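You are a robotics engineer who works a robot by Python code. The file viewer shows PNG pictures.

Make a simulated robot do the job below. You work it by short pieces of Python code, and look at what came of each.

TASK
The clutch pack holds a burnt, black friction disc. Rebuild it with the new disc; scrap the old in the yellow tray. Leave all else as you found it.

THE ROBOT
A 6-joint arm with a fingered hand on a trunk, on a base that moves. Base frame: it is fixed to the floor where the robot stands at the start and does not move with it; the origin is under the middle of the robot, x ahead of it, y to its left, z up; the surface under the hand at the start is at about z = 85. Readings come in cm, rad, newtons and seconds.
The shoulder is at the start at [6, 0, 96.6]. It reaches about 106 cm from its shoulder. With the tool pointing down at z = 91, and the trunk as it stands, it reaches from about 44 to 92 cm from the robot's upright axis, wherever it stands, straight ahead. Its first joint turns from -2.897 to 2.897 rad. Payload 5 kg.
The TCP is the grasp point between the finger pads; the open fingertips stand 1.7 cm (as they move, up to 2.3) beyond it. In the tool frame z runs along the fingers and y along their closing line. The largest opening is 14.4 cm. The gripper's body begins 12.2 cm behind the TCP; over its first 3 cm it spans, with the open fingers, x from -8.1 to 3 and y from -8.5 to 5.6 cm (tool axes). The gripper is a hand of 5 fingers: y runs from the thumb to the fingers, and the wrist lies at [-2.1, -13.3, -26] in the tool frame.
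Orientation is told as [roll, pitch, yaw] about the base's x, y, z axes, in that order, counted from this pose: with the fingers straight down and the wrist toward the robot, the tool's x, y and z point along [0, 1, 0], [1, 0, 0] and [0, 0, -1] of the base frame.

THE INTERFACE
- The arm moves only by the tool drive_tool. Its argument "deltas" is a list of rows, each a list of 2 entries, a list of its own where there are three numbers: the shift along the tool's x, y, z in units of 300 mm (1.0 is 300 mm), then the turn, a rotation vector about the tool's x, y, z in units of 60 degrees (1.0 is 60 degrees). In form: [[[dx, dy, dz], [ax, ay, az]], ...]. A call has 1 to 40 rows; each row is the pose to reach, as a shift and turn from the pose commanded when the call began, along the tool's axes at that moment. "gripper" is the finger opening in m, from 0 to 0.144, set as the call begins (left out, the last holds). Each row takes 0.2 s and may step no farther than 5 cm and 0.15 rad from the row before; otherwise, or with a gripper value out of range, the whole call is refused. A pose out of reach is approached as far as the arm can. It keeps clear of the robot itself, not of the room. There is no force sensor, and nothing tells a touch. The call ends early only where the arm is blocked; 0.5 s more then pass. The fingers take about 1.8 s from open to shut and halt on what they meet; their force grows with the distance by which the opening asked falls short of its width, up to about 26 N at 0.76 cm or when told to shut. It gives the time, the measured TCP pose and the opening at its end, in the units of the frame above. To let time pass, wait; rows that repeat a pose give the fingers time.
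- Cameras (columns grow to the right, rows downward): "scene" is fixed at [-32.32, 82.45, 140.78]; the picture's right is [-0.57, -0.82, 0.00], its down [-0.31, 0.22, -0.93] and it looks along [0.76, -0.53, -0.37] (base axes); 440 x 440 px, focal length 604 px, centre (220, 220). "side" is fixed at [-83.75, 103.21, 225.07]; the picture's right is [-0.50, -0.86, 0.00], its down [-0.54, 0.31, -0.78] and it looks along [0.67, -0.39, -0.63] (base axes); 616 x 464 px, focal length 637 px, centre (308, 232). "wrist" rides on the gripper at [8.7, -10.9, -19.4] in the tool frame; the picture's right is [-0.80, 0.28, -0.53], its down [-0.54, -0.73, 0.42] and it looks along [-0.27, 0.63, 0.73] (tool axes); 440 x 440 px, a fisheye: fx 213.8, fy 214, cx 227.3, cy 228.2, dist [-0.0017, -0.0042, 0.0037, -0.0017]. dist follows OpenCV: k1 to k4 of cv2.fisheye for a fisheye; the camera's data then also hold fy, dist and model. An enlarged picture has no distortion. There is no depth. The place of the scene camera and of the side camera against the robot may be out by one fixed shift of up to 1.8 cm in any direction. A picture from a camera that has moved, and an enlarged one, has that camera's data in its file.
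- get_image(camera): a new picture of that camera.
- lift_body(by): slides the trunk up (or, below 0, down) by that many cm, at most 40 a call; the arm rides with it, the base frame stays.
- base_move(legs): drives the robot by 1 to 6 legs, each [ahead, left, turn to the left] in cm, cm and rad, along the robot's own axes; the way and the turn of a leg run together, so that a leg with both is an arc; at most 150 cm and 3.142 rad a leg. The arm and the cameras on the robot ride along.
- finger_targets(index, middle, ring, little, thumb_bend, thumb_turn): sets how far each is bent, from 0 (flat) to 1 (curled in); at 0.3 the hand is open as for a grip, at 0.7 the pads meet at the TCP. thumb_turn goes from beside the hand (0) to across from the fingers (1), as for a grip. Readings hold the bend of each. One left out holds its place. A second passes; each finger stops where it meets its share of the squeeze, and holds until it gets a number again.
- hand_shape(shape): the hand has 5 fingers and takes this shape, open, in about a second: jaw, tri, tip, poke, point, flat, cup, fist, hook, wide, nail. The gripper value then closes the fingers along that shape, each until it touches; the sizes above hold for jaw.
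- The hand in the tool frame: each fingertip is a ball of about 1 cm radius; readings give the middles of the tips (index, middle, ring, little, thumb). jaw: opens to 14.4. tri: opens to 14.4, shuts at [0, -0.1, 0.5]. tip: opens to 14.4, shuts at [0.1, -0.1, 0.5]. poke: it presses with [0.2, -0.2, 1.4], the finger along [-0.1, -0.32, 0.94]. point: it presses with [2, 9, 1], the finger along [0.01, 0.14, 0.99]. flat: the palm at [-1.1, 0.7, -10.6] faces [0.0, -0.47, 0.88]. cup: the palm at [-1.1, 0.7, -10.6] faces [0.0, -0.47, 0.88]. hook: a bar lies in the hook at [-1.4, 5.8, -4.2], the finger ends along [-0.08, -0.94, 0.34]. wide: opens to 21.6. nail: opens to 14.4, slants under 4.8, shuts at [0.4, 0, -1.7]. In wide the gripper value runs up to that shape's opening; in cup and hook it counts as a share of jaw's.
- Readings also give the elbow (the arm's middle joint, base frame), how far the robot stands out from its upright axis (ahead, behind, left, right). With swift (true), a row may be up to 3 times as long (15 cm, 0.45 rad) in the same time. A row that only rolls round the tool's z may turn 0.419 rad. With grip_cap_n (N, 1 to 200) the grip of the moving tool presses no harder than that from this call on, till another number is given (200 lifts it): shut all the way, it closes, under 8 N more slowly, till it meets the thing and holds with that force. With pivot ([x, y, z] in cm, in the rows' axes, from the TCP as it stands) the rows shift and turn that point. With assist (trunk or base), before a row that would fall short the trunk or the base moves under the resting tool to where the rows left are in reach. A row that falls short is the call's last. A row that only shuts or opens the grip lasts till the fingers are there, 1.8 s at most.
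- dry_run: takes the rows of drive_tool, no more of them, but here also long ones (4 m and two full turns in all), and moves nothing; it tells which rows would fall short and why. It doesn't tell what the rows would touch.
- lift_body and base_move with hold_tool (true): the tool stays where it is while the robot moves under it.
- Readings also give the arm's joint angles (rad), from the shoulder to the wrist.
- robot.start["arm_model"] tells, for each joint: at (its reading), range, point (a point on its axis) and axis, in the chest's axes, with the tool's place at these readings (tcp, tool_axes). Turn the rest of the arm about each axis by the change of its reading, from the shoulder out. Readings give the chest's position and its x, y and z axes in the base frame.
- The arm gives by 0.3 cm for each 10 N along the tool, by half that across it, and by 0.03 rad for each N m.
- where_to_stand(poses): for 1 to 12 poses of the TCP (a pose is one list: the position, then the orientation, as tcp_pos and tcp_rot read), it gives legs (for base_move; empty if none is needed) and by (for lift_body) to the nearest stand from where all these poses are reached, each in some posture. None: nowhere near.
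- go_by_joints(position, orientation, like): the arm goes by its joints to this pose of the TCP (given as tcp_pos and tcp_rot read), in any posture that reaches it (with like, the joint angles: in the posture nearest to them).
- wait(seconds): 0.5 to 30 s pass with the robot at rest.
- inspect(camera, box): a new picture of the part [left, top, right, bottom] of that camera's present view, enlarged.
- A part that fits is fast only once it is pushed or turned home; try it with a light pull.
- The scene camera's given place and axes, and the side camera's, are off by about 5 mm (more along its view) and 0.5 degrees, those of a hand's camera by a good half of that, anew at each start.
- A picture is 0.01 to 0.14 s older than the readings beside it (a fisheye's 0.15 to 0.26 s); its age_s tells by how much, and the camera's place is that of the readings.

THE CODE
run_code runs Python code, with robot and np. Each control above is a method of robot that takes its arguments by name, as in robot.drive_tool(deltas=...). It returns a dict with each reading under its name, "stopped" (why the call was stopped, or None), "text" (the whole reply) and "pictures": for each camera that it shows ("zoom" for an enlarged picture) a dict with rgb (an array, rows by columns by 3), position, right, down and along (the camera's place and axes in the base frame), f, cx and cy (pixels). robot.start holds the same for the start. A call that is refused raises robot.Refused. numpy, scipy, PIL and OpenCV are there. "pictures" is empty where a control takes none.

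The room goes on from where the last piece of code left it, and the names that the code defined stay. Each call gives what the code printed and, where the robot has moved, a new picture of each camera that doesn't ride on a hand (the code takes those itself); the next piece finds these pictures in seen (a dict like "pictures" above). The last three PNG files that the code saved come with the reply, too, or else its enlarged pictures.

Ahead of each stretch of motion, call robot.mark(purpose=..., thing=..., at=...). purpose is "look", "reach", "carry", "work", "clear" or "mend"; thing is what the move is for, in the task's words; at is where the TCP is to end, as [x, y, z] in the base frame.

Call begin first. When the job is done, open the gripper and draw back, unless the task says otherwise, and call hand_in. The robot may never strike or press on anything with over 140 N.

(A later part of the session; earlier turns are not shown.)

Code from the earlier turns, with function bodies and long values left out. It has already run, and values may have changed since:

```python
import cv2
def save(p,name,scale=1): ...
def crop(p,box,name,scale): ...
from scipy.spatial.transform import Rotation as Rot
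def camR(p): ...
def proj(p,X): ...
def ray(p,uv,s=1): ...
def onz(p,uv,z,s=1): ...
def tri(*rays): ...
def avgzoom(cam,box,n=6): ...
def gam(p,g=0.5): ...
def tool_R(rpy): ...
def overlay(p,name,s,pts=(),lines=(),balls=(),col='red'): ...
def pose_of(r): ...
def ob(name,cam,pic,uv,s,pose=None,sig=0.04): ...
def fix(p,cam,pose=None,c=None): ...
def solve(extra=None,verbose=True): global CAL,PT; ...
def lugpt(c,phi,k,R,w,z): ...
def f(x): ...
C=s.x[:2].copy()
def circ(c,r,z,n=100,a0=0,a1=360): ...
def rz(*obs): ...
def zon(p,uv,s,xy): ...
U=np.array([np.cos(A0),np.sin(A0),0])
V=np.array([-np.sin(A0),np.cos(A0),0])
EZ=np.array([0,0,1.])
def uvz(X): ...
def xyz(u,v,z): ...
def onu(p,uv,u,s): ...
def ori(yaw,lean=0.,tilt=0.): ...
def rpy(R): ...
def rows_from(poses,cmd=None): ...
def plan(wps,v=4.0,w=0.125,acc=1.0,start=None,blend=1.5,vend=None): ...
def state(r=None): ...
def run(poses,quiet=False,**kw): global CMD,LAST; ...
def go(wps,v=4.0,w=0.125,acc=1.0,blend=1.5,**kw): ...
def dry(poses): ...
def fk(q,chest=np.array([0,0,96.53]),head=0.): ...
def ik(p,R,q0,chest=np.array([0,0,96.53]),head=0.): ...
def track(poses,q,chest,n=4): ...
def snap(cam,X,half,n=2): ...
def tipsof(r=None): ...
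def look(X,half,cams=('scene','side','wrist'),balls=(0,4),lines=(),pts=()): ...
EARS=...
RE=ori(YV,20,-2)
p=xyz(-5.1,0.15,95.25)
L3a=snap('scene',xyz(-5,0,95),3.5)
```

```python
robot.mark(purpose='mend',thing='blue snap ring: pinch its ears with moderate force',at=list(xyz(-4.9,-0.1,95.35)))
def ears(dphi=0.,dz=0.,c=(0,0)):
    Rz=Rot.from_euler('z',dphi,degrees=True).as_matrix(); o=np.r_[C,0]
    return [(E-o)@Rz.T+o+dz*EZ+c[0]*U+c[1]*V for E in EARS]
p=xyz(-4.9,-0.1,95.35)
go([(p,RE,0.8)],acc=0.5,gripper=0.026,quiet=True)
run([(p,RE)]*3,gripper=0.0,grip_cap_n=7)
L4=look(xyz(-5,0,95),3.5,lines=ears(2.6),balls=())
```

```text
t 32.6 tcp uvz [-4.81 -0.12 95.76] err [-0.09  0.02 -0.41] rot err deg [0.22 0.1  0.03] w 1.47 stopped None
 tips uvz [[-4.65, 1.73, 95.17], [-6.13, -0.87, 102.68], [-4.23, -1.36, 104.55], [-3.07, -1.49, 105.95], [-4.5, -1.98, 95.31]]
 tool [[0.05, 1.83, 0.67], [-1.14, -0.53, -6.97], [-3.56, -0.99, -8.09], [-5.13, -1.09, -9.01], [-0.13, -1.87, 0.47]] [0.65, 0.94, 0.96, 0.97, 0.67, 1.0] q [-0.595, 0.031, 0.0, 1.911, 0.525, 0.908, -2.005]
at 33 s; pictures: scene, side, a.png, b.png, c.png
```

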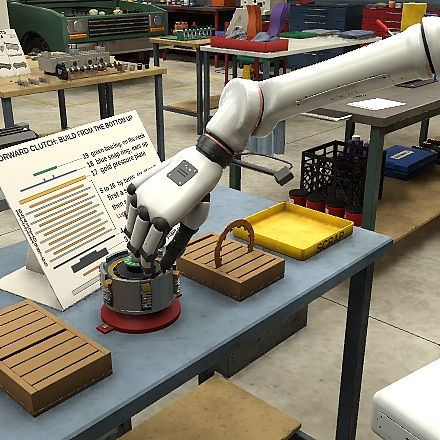

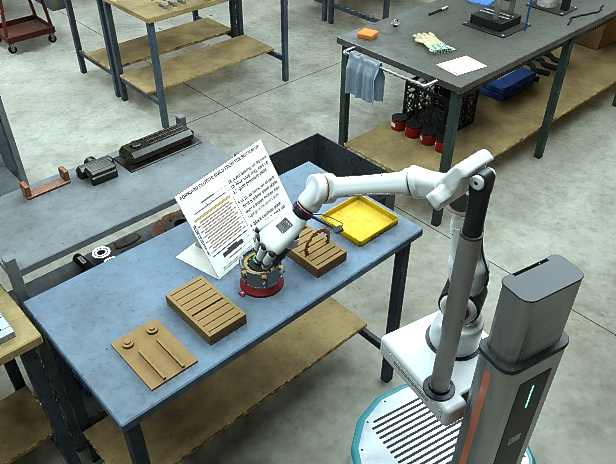

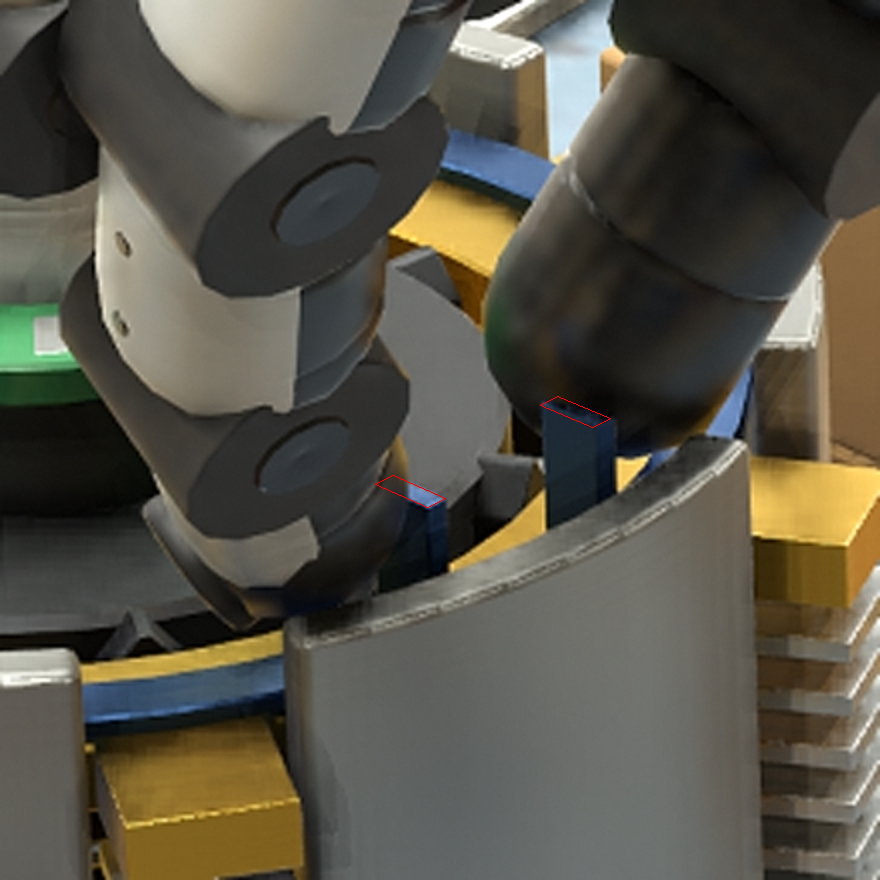

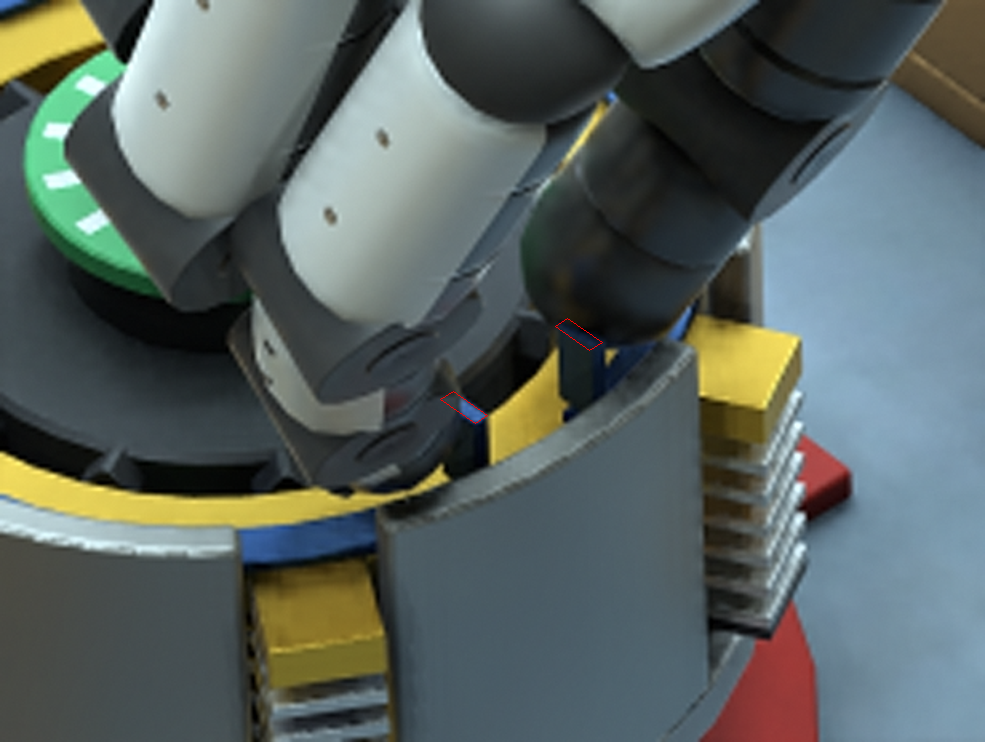

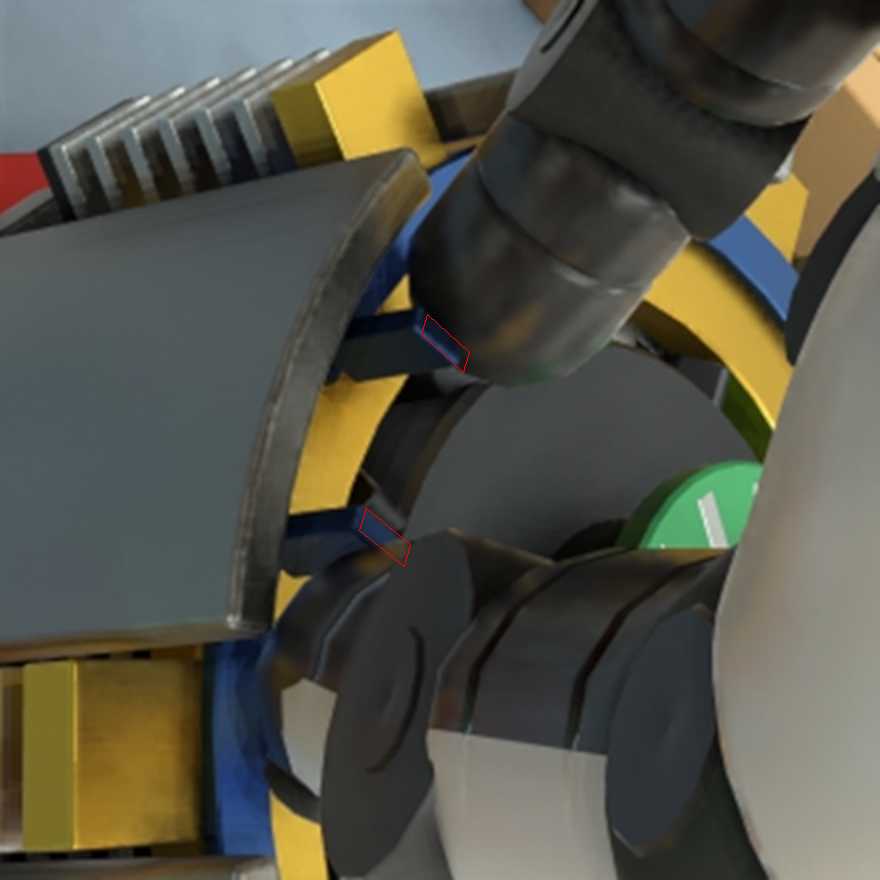

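```python
def flow(z0,z1,boxes,s=2):
    g0=cv2.cvtColor(z0['rgb'],cv2.COLOR_RGB2GRAY).astype(np.float32); g1=cv2.cvtColor(z1['rgb'],cv2.COLOR_RGB2GRAY).astype(np.float32); out=[]
    for b in boxes:
        x0,y0,x1,y1=[int(t/s) for t in b]; m=cv2.matchTemplate(g1,g0[y0:y1,x0:x1],cv2.TM_CCOEFF_NORMED); _,sc,_,(x,y)=cv2.minMaxLoc(m)
        def sub(a,b,c): return 0.5*(a-c)/(a-2*b+c)
        dx=sub(*m[y,x-1:x+2]) if 0<x<m.shape[1]-1 else 0; dy=sub(*m[y-1:y+2,x]) if 0<y<m.shape[0]-1 else 0
        out.append((round(float((x+dx-x0)*s),1),round(float((y+dy-y0)*s),1),round(sc,2)))
    return out
LAST=robot.wait(seconds=2); state()
z=snap('scene',xyz(-5,0,95),3.5)
print(flow(L4[0],z,[(200,400,380,600),(560,150,780,320),(410,490,460,570),(540,410,630,500)]))
for k in ['fingertips','width','bend']: print(LAST[k])
print(LAST['text'])
```

```text
t 34.6 tcp uvz [-4.79 -0.1  95.77] err [-0.11 -0.   -0.42] rot err deg [-0.07  0.16  0.14] w 1.31 stopped None
 tips uvz [[-4.63, 1.76, 95.19], [-6.46, -0.87, 103.94], [-4.58, -1.13, 105.72], [-3.33, -1.15, 106.86], [-4.49, -1.95, 95.31]]
 tool [[0.05, 1.83, 0.67], [-1.25, -0.48, -8.27], [-3.63, -0.7, -9.3], [-5.2, -0.69, -9.94], [-0.13, -1.87, 0.47]] [0.65, 1.0, 1.0, 1.0, 0.67, 1.0] q [-0.593, 0.031, 0.0, 1.913, 0.531, 0.908, -2.009]
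[(5.5, -0.1, 0.97), (-7.0, 0.9, 0.99), (0.2, -0.1, 1.0), (0.0, 0.7, 0.99)]
[[0.05, 1.83, 0.67], [-1.25, -0.48, -8.27], [-3.63, -0.7, -9.3], [-5.2, -0.69, -9.94], [-0.13, -1.87, 0.47]]
1.31
[0.65, 1.0, 1.0, 1.0, 0.67, 1.0]
t: 34.6
tcp_pos: [46.56, 40.54, 95.77]
tcp_rot: [-0.352, -0.034, 1.802]
width: 1.31
shape: tip
bend: [0.65, 1.0, 1.0, 1.0, 0.67, 1.0]
fingertips: [[0.05, 1.83, 0.67], [-1.25, -0.48, -8.27], [-3.63, -0.7, -9.3], [-5.2, -0.69, -9.94], [-0.13, -1.87, 0.47]]
joint angles: [-0.593, 0.031, 0.0, 1.913, 0.531, 0.908, -2.009]
elbow: [9.9, 2.84, 132.07]
trunk travel left (down, up): [-37.5, 21.5]
robot x, y, heading: [-0.03, -0.09, 0.003]
stands out: [51.4, 31.9, 45.6, 31.9]
chest position: [0.0, 0.16, 96.73]
chest axes: [[1.0, 0.0, -0.0004], [0.0, 1.0, -0.0009], [0.0004, 0.0009, 1.0]]
at 35 s; pictures: scene, side, 203_zoom.png, 204_zoom.png
```

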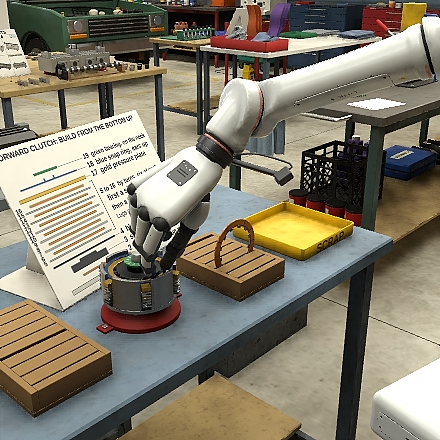

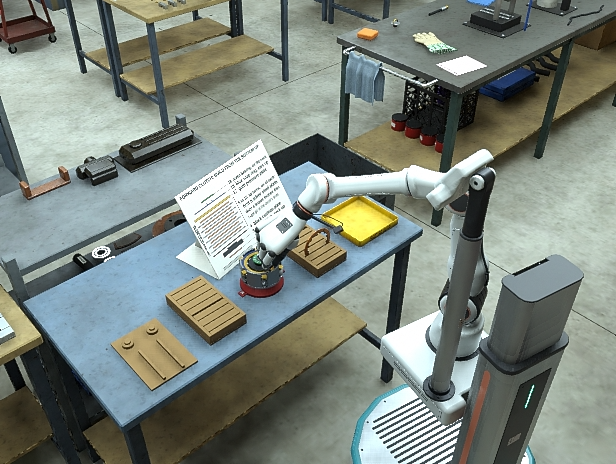

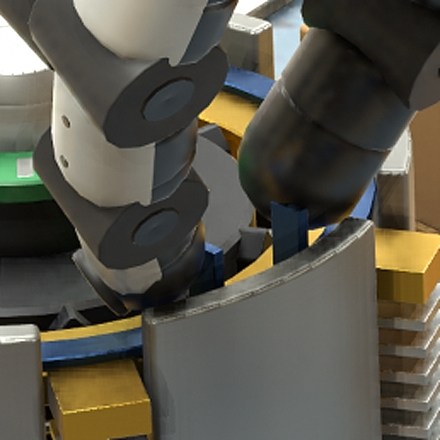

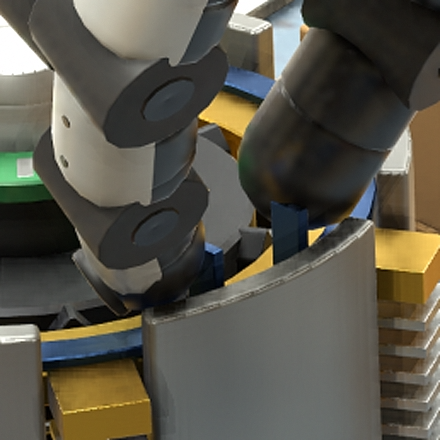

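```python
robot.mark(purpose='work',thing='blue snap ring: lift it out',at=list(xyz(-4.9,-0.1,96.1)))
zb=z
for zz in [95.7,96.0]:
    run([(xyz(-4.9,-0.1,zz-0.15),RE),(xyz(-4.9,-0.1,zz),RE)])
    z=snap('scene',xyz(-5,0,95),3.5)
    print(flow(zb,z,[(200,400,380,600),(560,150,780,320),(410,490,460,570),(540,410,630,500),(100,670,270,740)]))
L4=look(xyz(-5,0,95),3.5,lines=ears(2.6),balls=())
```

```text
t 35.3 tcp uvz [-4.79 -0.16 95.94] err [-0.11  0.06 -0.24] rot err deg [-0.01 -0.02 -0.09] w 1.31 stopped None
 tips uvz [[-4.63, 1.69, 95.35], [-6.43, -0.93, 104.12], [-4.54, -1.18, 105.89], [-3.28, -1.19, 107.03], [-4.48, -2.01, 95.48]]
 tool [[0.05, 1.83, 0.67], [-1.25, -0.48, -8.27], [-3.63, -0.7, -9.3], [-5.2, -0.69, -9.94], [-0.13, -1.87, 0.47]] [0.65, 1.0, 1.0, 1.0, 0.67, 1.0] q [-0.592, 0.031, 0.0, 1.909, 0.529, 0.915, -2.011]
[(-0.7, -6.7, 0.98), (-0.9, -4.2, 0.98), (-0.1, -0.1, 1.0), (-0.1, -1.9, 0.97), (-1.2, -0.0, 0.99)]
t 36.1 tcp uvz [-4.83 -0.05 96.17] err [-0.07 -0.05 -0.17] rot err deg [-0.18  0.1  -0.03] w 1.25 stopped None
 tips uvz [[-4.86, 1.18, 95.78], [-6.49, -0.84, 104.34], [-4.61, -1.1, 106.12], [-3.35, -1.11, 107.26], [-4.63, -1.13, 95.91]]
 tool [[0.16, 1.21, 0.4], [-1.25, -0.48, -8.27], [-3.63, -0.7, -9.3], [-5.2, -0.69, -9.94], [-0.1, -1.1, 0.27]] [0.69, 1.0, 1.0, 1.0, 0.66, 1.0] q [-0.595, 0.028, 0.0, 1.902, 0.524, 0.918, -2.004]
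[(34.4, -79.4, 0.86), (-67.9, -52.3, 0.93), (13.8, -9.9, 0.86), (-167.0, -65.0, 0.66), (0.5, 0.1, 0.98)]
at 36 s; pictures: scene, side, a.png, b.png, c.png
```

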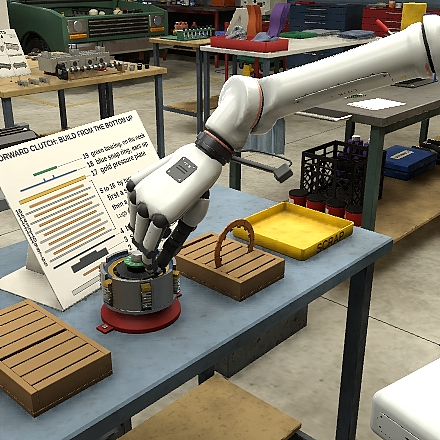

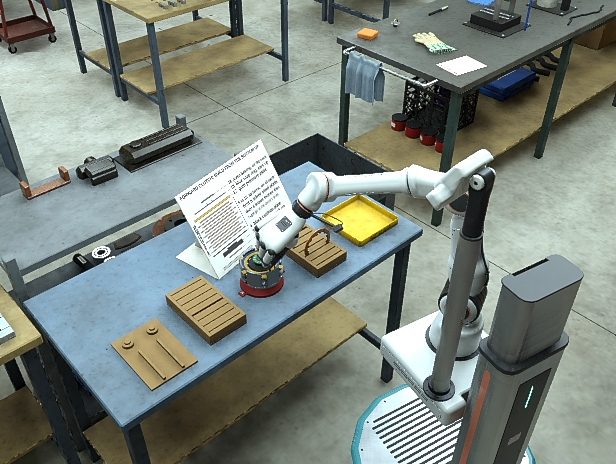

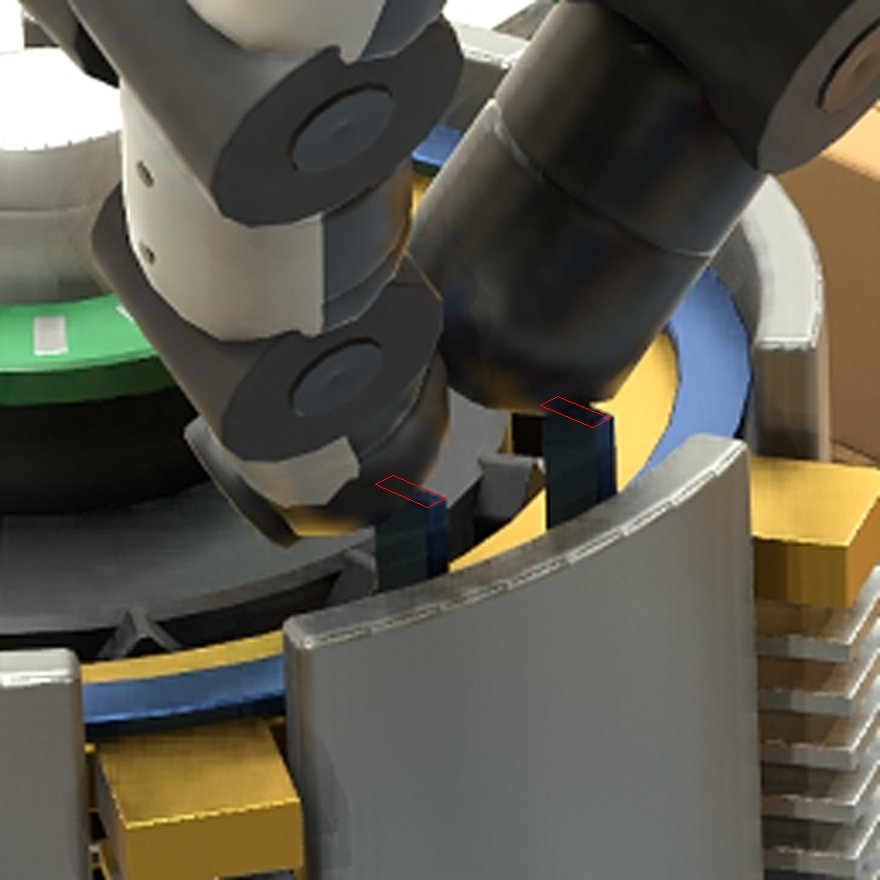

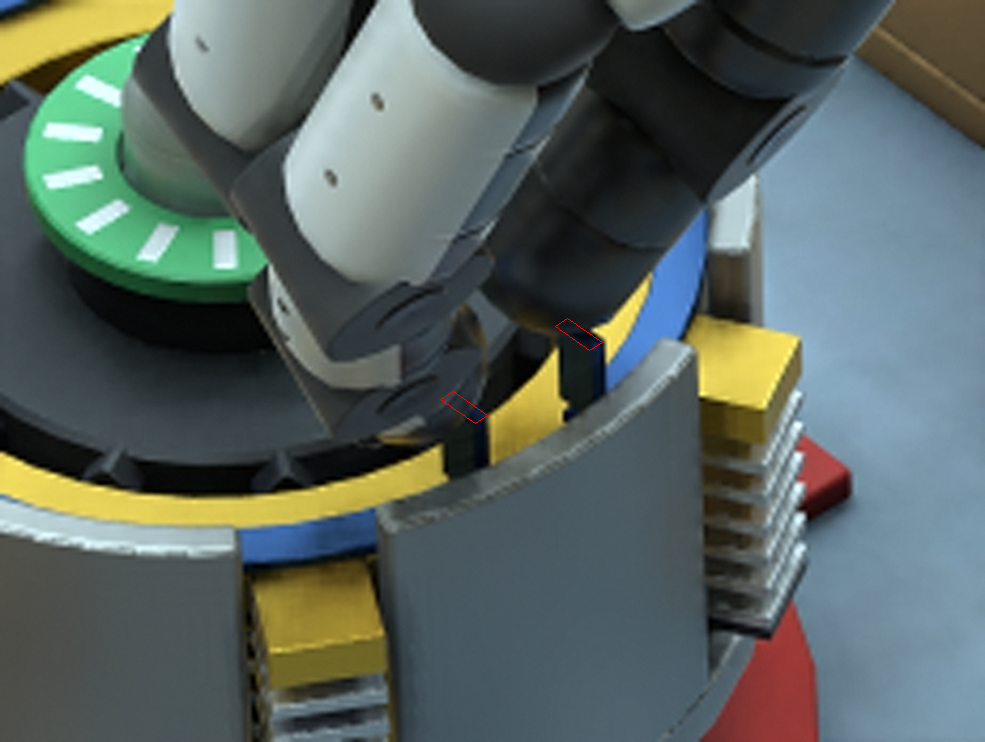

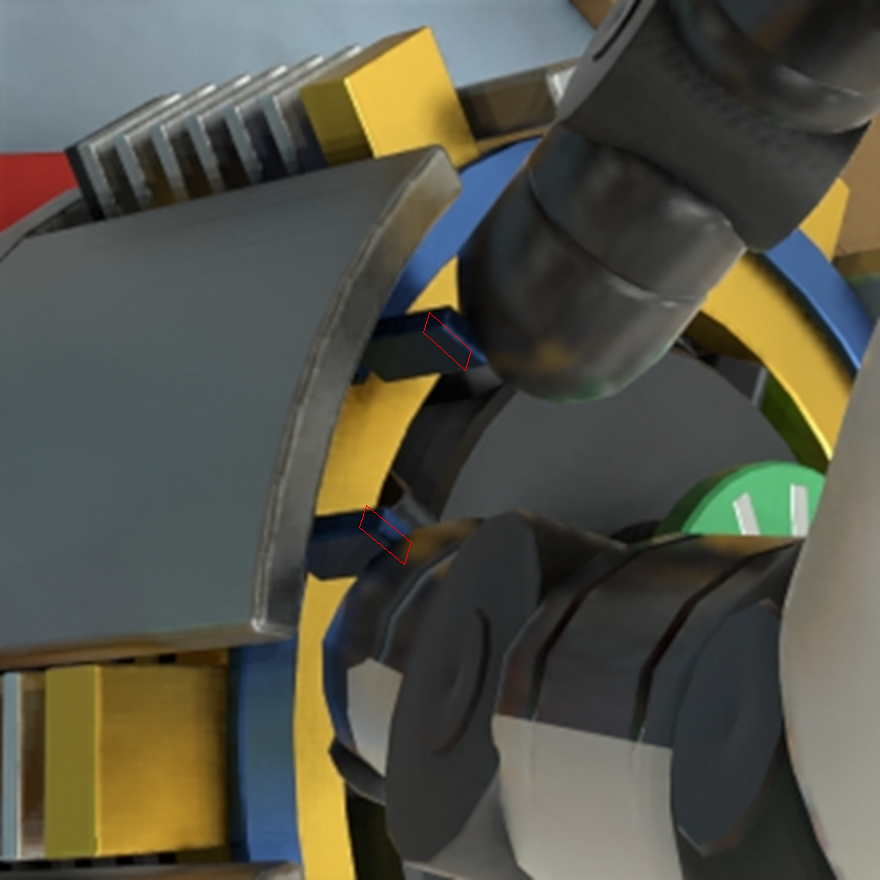

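```python
robot.mark(purpose='mend',thing='blue snap ring: pinch its ears low, inside the rim',at=list(xyz(-5.0,-0.12,95.15)))
run([(xyz(-4.6,-0.1,96.3),RE),(xyz(-4.45,-0.1,96.2),RE)],gripper=0.024,quiet=True)
go([(xyz(-4.45,-0.12,95.15),RE,0.5)],acc=0.5)
za=snap('scene',xyz(-5,0,95),3.5)
run([(xyz(-4.7,-0.12,95.15),RE),(xyz(-4.95,-0.12,95.15),RE)])
L4=look(xyz(-5,0,95),3.5,cams=('scene','wrist'),lines=ears(2.6))
overlay(za,'c.png',2,lines=ears(2.6))
```

```text
t 37.9 tcp uvz [-4.3  -0.29 95.46] err [-0.15  0.17 -0.31] rot err deg [-0.07  0.1  -0.03] w 2.58 stopped None
 tips uvz [[-4.27, 1.97, 95.04], [-5.51, -1.02, 102.15], [-3.68, -1.53, 104.08], [-2.59, -1.67, 105.44], [-4.02, -2.52, 95.04]]
 tool [[0.11, 2.24, 0.49], [-1.16, -0.49, -6.72], [-3.54, -0.96, -7.92], [-5.04, -1.07, -8.83], [-0.12, -2.25, 0.41]] [0.63, 0.93, 0.95, 0.96, 0.63, 1.0] q [-0.588, 0.047, 0.0, 1.904, 0.538, 0.908, -2.023]
t 38.8 tcp uvz [-4.61 -0.34 95.4 ] err [-0.34  0.22 -0.25] rot err deg [-0.19  0.38 -0.14] w 2.51 stopped None
 tips uvz [[-4.58, 1.92, 94.98], [-5.86, -1.09, 102.08], [-4.03, -1.6, 104.02], [-2.94, -1.74, 105.39], [-4.07, -2.58, 95.05]]
 tool [[0.11, 2.24, 0.49], [-1.16, -0.49, -6.72], [-3.54, -0.96, -7.92], [-5.04, -1.07, -8.83], [-0.38, -2.26, 0.43]] [0.63, 0.93, 0.95, 0.96, 0.64, 1.0] q [-0.59, 0.035, 0.0, 1.916, 0.545, 0.902, -2.03]
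at 39 s; pictures: scene, side, a.png, b.png, c.png
```

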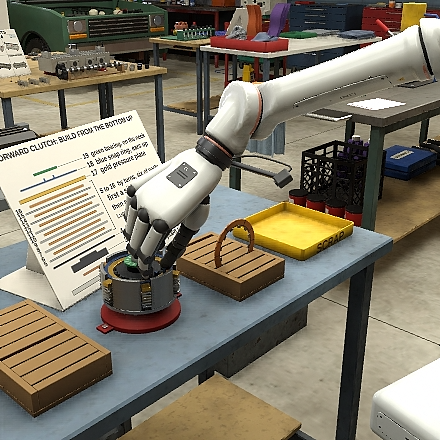

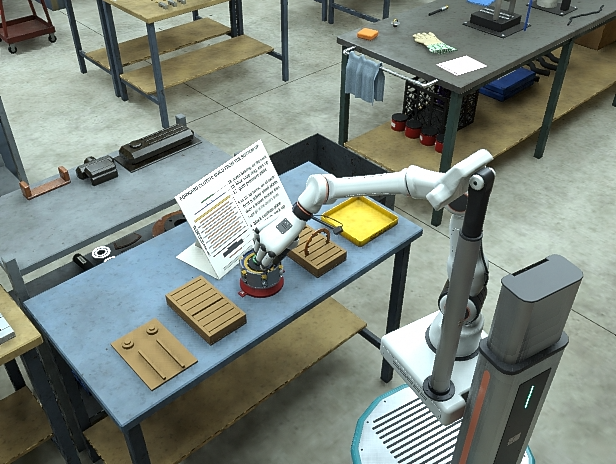

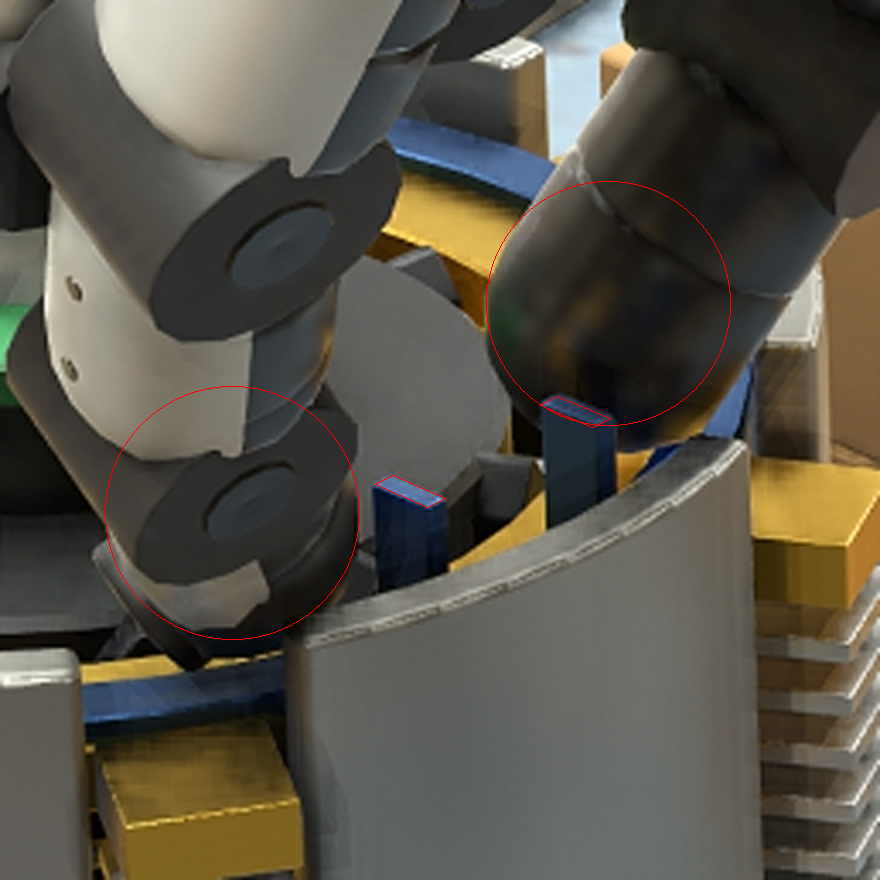

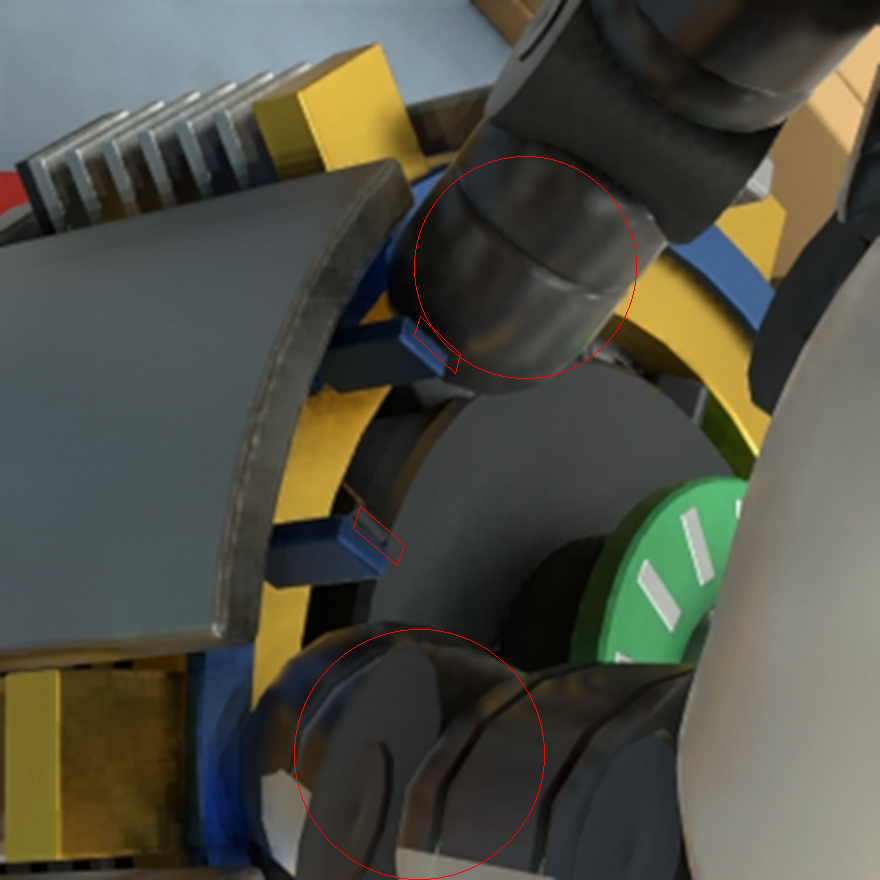

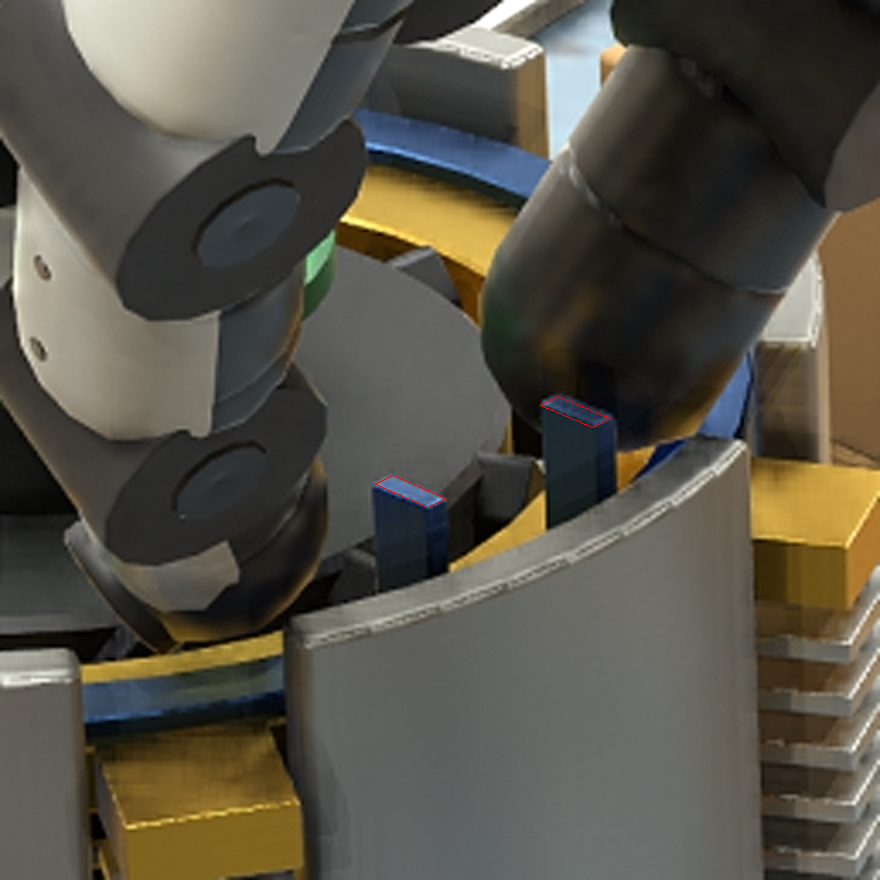

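```python
p=xyz(-4.9,-0.05,95.4)
run([(p,RE)]*2)
za=snap('scene',xyz(-5,0,95),3.5)
p=xyz(-4.98,-0.05,95.3)
run([(p,RE)]*4,gripper=0.0,grip_cap_n=7)
L4=look(xyz(-5,0,95),3.5,cams=('scene','wrist'),lines=ears(2.6))
overlay(za,'c.png',2,lines=ears(2.6))
```

```text
t 39.7 tcp uvz [-4.78 -0.13 95.67] err [-0.12  0.08 -0.27] rot err deg [-0.19  0.27 -0.2 ] w 2.16 stopped None
 tips uvz [[-4.71, 2.09, 95.18], [-6.01, -0.88, 102.35], [-4.18, -1.39, 104.29], [-3.09, -1.53, 105.65], [-4.44, -2.27, 95.24]]
 tool [[0.09, 2.2, 0.57], [-1.16, -0.49, -6.72], [-3.54, -0.96, -7.92], [-5.04, -1.07, -8.83], [-0.16, -2.16, 0.43]] [0.62, 0.93, 0.95, 0.96, 0.64, 1.0] q [-0.592, 0.033, 0.0, 1.913, 0.541, 0.908, -2.025]
t 41.0 tcp uvz [-4.67 -0.09 95.47] err [-0.31  0.04 -0.17] rot err deg [-0.13  0.21  0.03] w 1.27 stopped None
 tips uvz [[-4.57, 1.7, 94.82], [-6.22, -0.84, 103.03], [-4.4, -1.36, 104.79], [-3.21, -1.4, 106.12], [-4.32, -1.9, 95.02]]
 tool [[0.13, 1.77, 0.71], [-1.16, -0.46, -7.65], [-3.47, -0.94, -8.7], [-5.05, -0.95, -9.53], [-0.17, -1.83, 0.47]] [0.65, 0.97, 0.99, 1.0, 0.66, 1.0] q [-0.592, 0.033, 0.0, 1.915, 0.541, 0.904, -2.019]
at 41 s; pictures: scene, side, a.png, b.png, c.png
```

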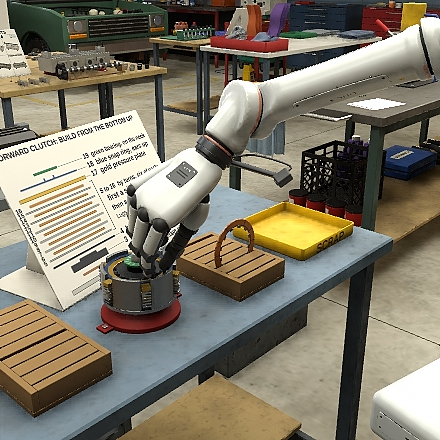

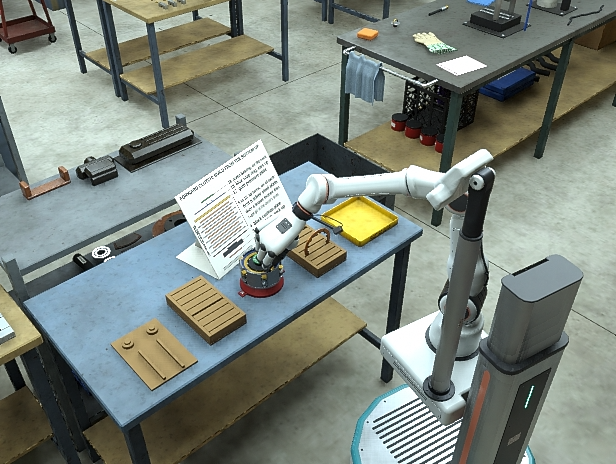

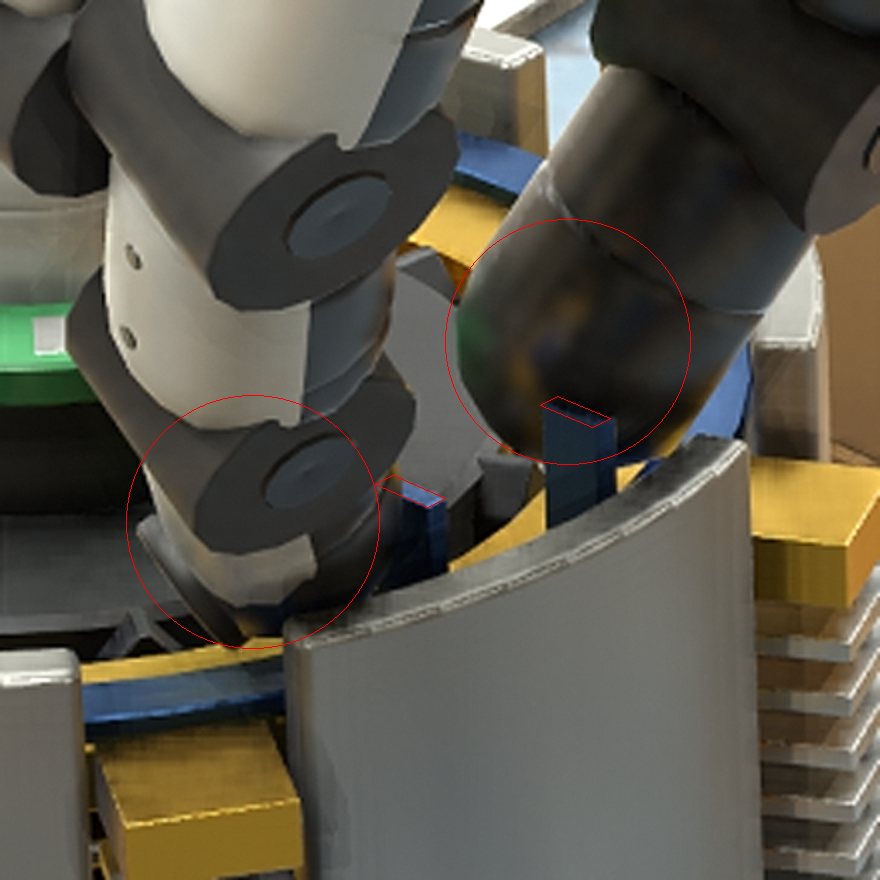

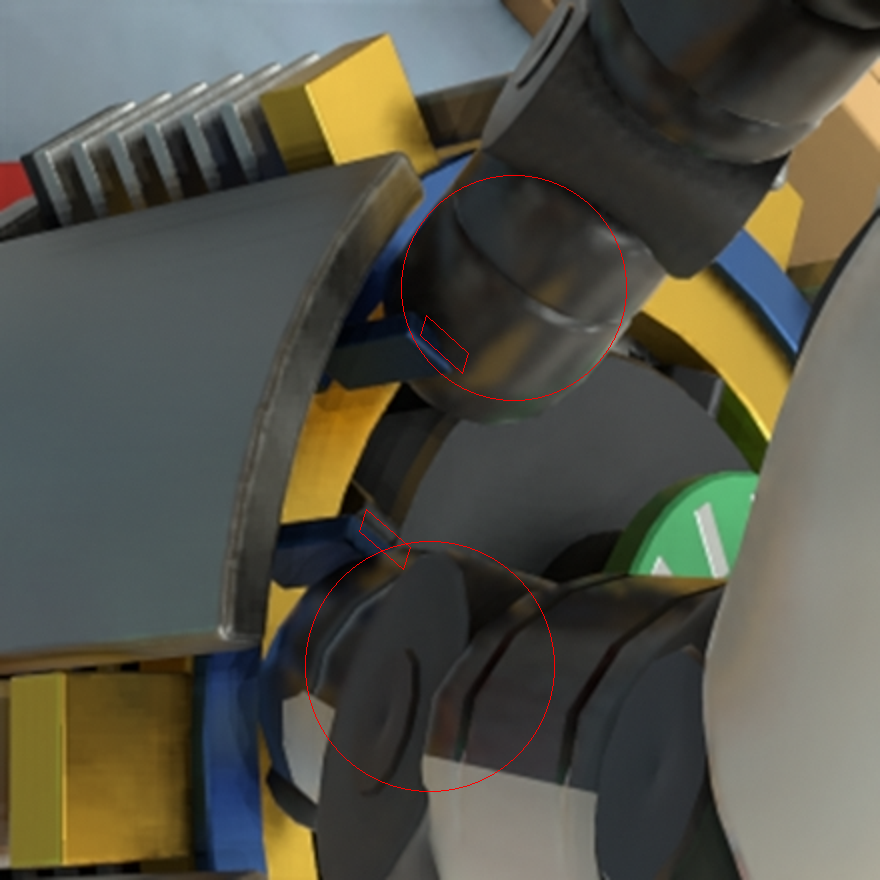

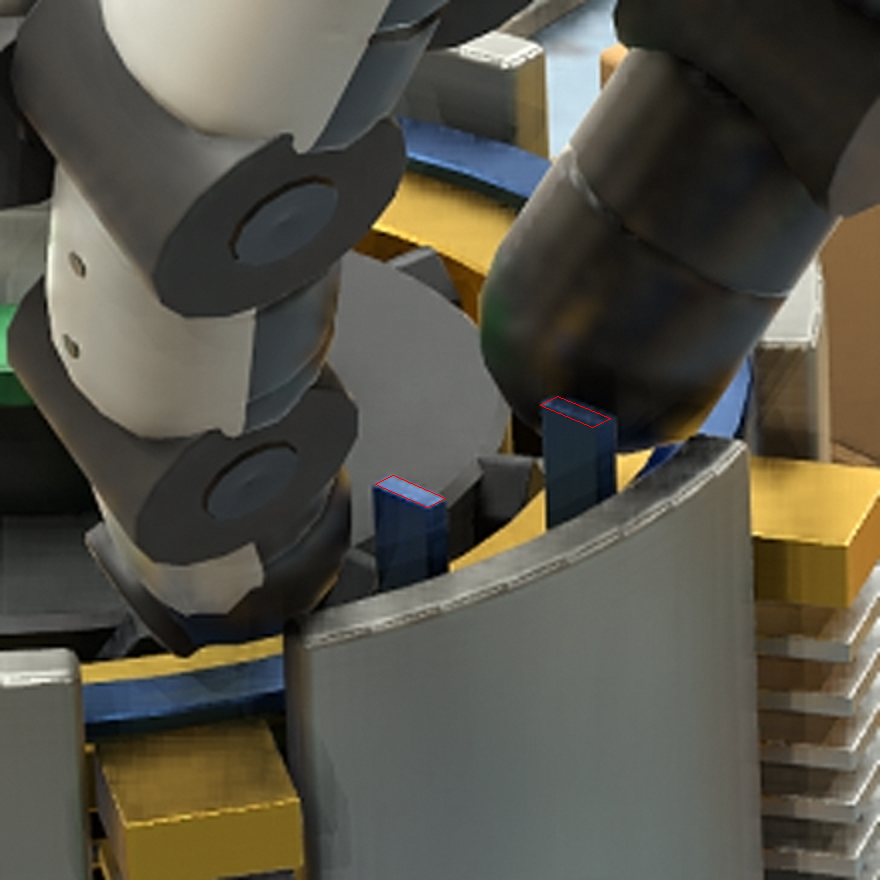

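```python
robot.mark(purpose='work',thing='blue snap ring: squeeze and lift',at=list(xyz(-5.08,-0.05,95.9)))
zb=L4[0]; BX=[(200,400,380,600),(560,150,780,320),(410,490,460,570),(540,410,630,500),(100,670,270,740)]
p=xyz(-5.08,-0.05,95.3)
run([(p,RE)]*2,gripper=0.0,grip_cap_n=13)
z=snap('scene',xyz(-5,0,95),3.5); print(flow(zb,z,BX))
for zz in [95.5,95.7]:
    run([(xyz(-5.08,-0.05,zz),RE)])
    z=snap('scene',xyz(-5,0,95),3.5); fl=flow(zb,z,BX); print(fl)
    if fl[1][1]-fl[3][1]<-14: break
L5=look(xyz(-5,0,95),3.5,lines=ears(2.6),balls=())
```

```text
t 41.6 tcp uvz [-4.63 -0.1  95.42] err [-0.45  0.05 -0.12] rot err deg [-0.24  0.33  0.09] w 1.44 stopped None
 tips uvz [[-4.53, 1.7, 94.78], [-6.32, -0.77, 103.57], [-4.42, -1.16, 105.25], [-3.1, -1.27, 106.57], [-4.31, -1.77, 95.0]]
 tool [[0.13, 1.77, 0.71], [-1.25, -0.35, -8.25], [-3.61, -0.7, -9.18], [-5.31, -0.77, -9.96], [-0.16, -1.69, 0.44]] [0.65, 1.0, 1.0, 1.0, 0.66, 1.0] q [-0.593, 0.033, 0.0, 1.918, 0.541, 0.901, -2.019]
[(-4.1, 0.3, 0.94), (-9.4, 0.8, 0.98), (-0.0, -0.0, 1.0), (-0.1, -0.5, 0.97), (-0.2, -0.1, 1.0)]
t 42.1 tcp uvz [-4.59 -0.17 95.6 ] err [-0.49  0.12 -0.1 ] rot err deg [-0.01  0.16  0.09] w 1.37 stopped None
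 tips uvz [[-4.48, 1.62, 94.95], [-6.28, -0.68, 103.72], [-4.44, -1.19, 105.56], [-3.02, -1.29, 106.75], [-4.26, -1.85, 95.19]]
 tool [[0.13, 1.77, 0.71], [-1.21, -0.22, -8.22], [-3.57, -0.69, -9.33], [-5.31, -0.77, -9.96], [-0.16, -1.69, 0.44]] [0.65, 1.0, 1.0, 1.0, 0.66, 1.0] q [-0.592, 0.033, 0.0, 1.915, 0.538, 0.904, -2.018]
[(-1.3, -2.3, 0.96), (-8.9, -4.9, 0.98), (0.0, -0.2, 0.99), (-0.2, -3.5, 0.91), (-0.5, -0.1, 0.99)]
t 42.5 tcp uvz [-4.58 -0.13 95.6 ] err [-0.5   0.08  0.1 ] rot err deg [-0.07  0.04  0.08] w 1.38 stopped None
 tips uvz [[-4.48, 1.66, 94.95], [-6.25, -0.65, 103.72], [-4.41, -1.16, 105.56], [-2.99, -1.26, 106.74], [-4.25, -1.81, 95.18]]
 tool [[0.13, 1.77, 0.71], [-1.21, -0.22, -8.22], [-3.57, -0.69, -9.33], [-5.31, -0.77, -9.96], [-0.16, -1.69, 0.44]] [0.65, 1.0, 1.0, 1.0, 0.66, 1.0] q [-0.592, 0.033, 0.0, 1.913, 0.534, 0.906, -2.016]
[(-0.7, -6.9, 0.97), (-7.1, -9.0, 0.98), (0.1, -0.2, 0.99), (-0.0, -7.2, 0.86), (-1.0, -0.1, 0.99)]
at 43 s; pictures: scene, side, a.png, b.png, c.png
```

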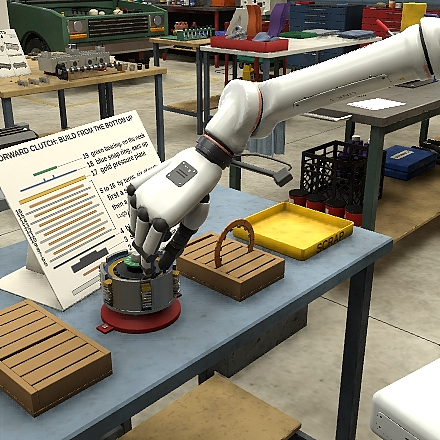

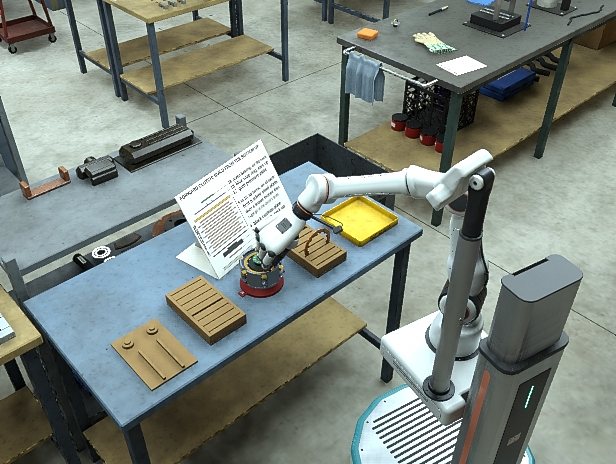

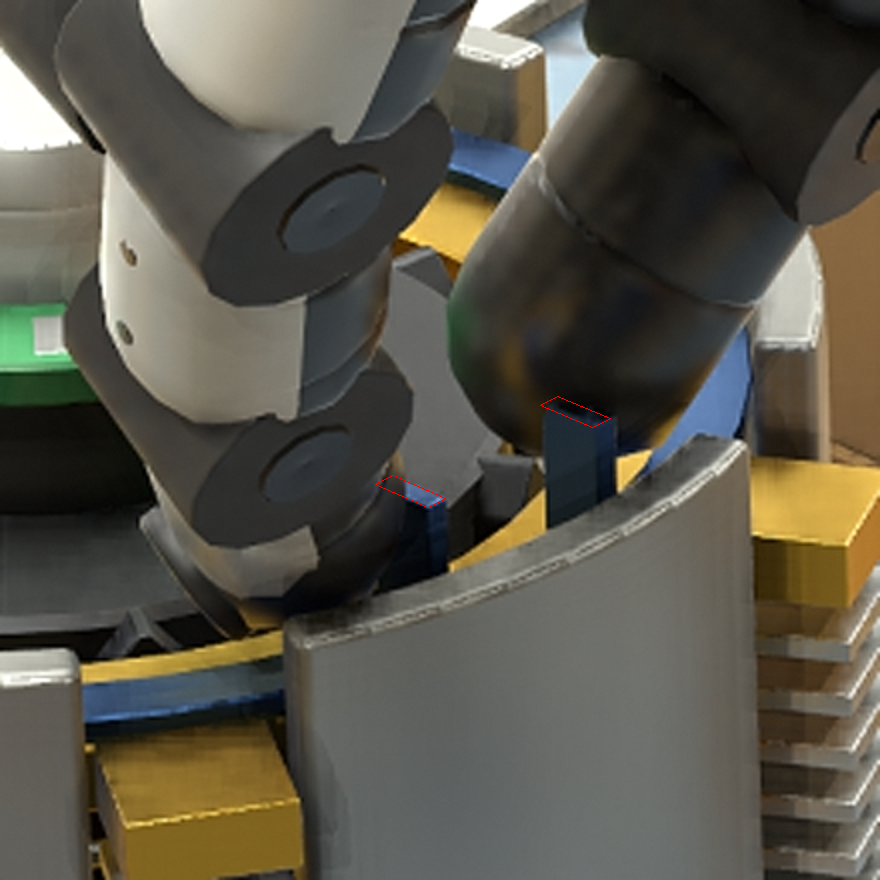

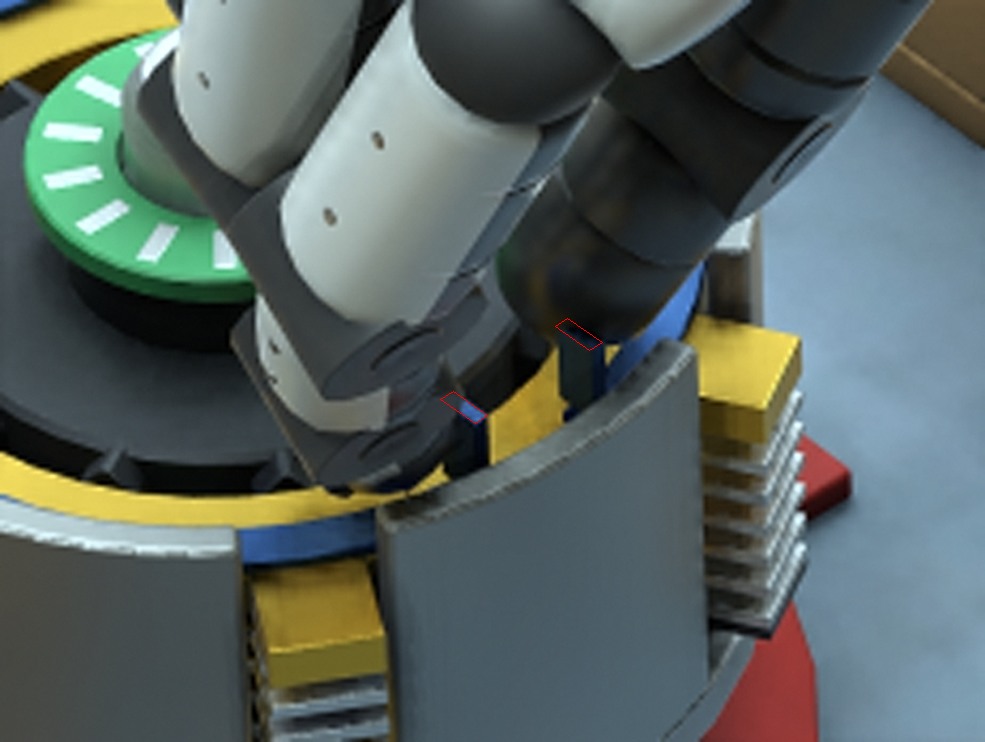

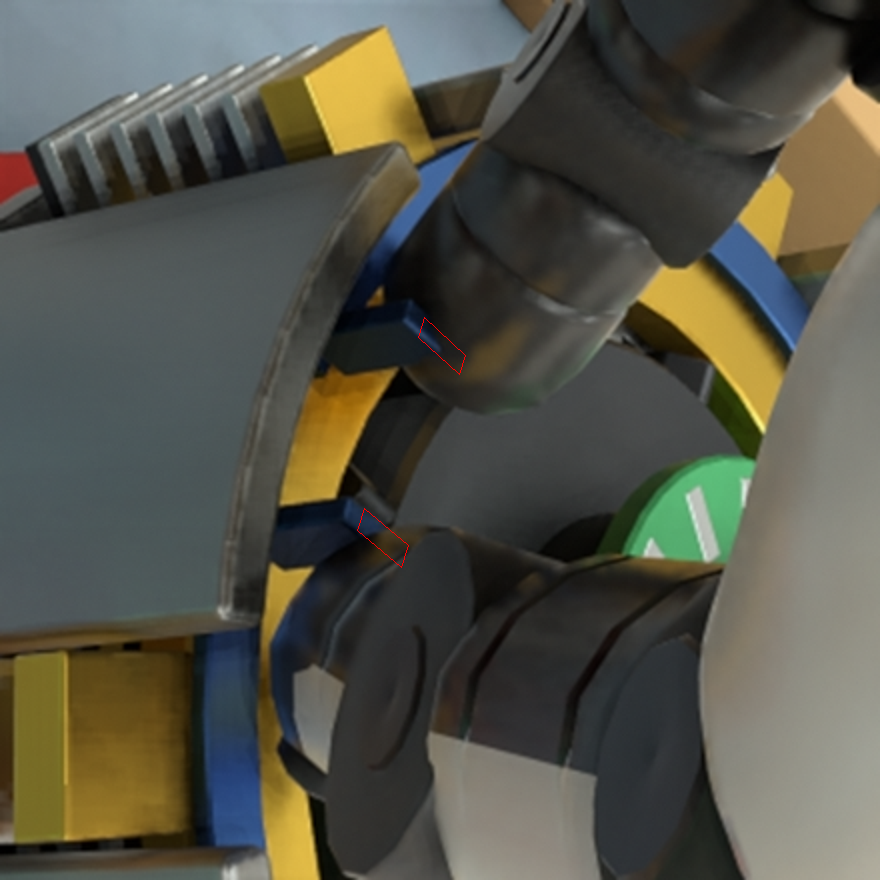

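```python
run([(xyz(-5.08,-0.05,95.7),RE)]*2,gripper=0.0,grip_cap_n=20)
z=snap('scene',xyz(-5,0,95),3.5); fl=flow(zb,z,BX); print(fl)
for zz in [95.85,96.0]:
    if fl[1][1]<-25 or fl[0][1]<-25: break
    run([(xyz(-5.08,-0.05,zz),RE)])
    z=snap('scene',xyz(-5,0,95),3.5); fl=flow(zb,z,BX); print(fl)
L5=look(xyz(-5,0,95),3.5,lines=ears(2.6),balls=())
```

```text
t 43.4 tcp uvz [-4.97  0.04 96.17] err [-0.11 -0.09 -0.47] rot err deg [-0.47  0.21  0.09] w 1.3 stopped None
 tips uvz [[-5.07, 1.25, 95.77], [-6.7, -0.81, 104.46], [-4.71, -1.02, 106.04], [-3.41, -1.17, 107.31], [-4.91, -0.42, 96.14]]
 tool [[0.24, 1.2, 0.39], [-1.24, -0.48, -8.41], [-3.65, -0.65, -9.21], [-5.31, -0.77, -9.96], [-0.05, -0.46, 0.03]] [0.7, 1.0, 1.0, 1.0, 0.67, 1.0] q [-0.593, 0.026, 0.0, 1.911, 0.536, 0.913, -2.011]
[(61.4, -81.5, 0.75), (-128.0, 24.0, 0.89), (398.1, 38.5, 0.78), (-163.9, 89.0, 0.7), (0.0, 0.1, 0.96)]
at 43 s; pictures: scene, side, a.png, b.png, c.png
```

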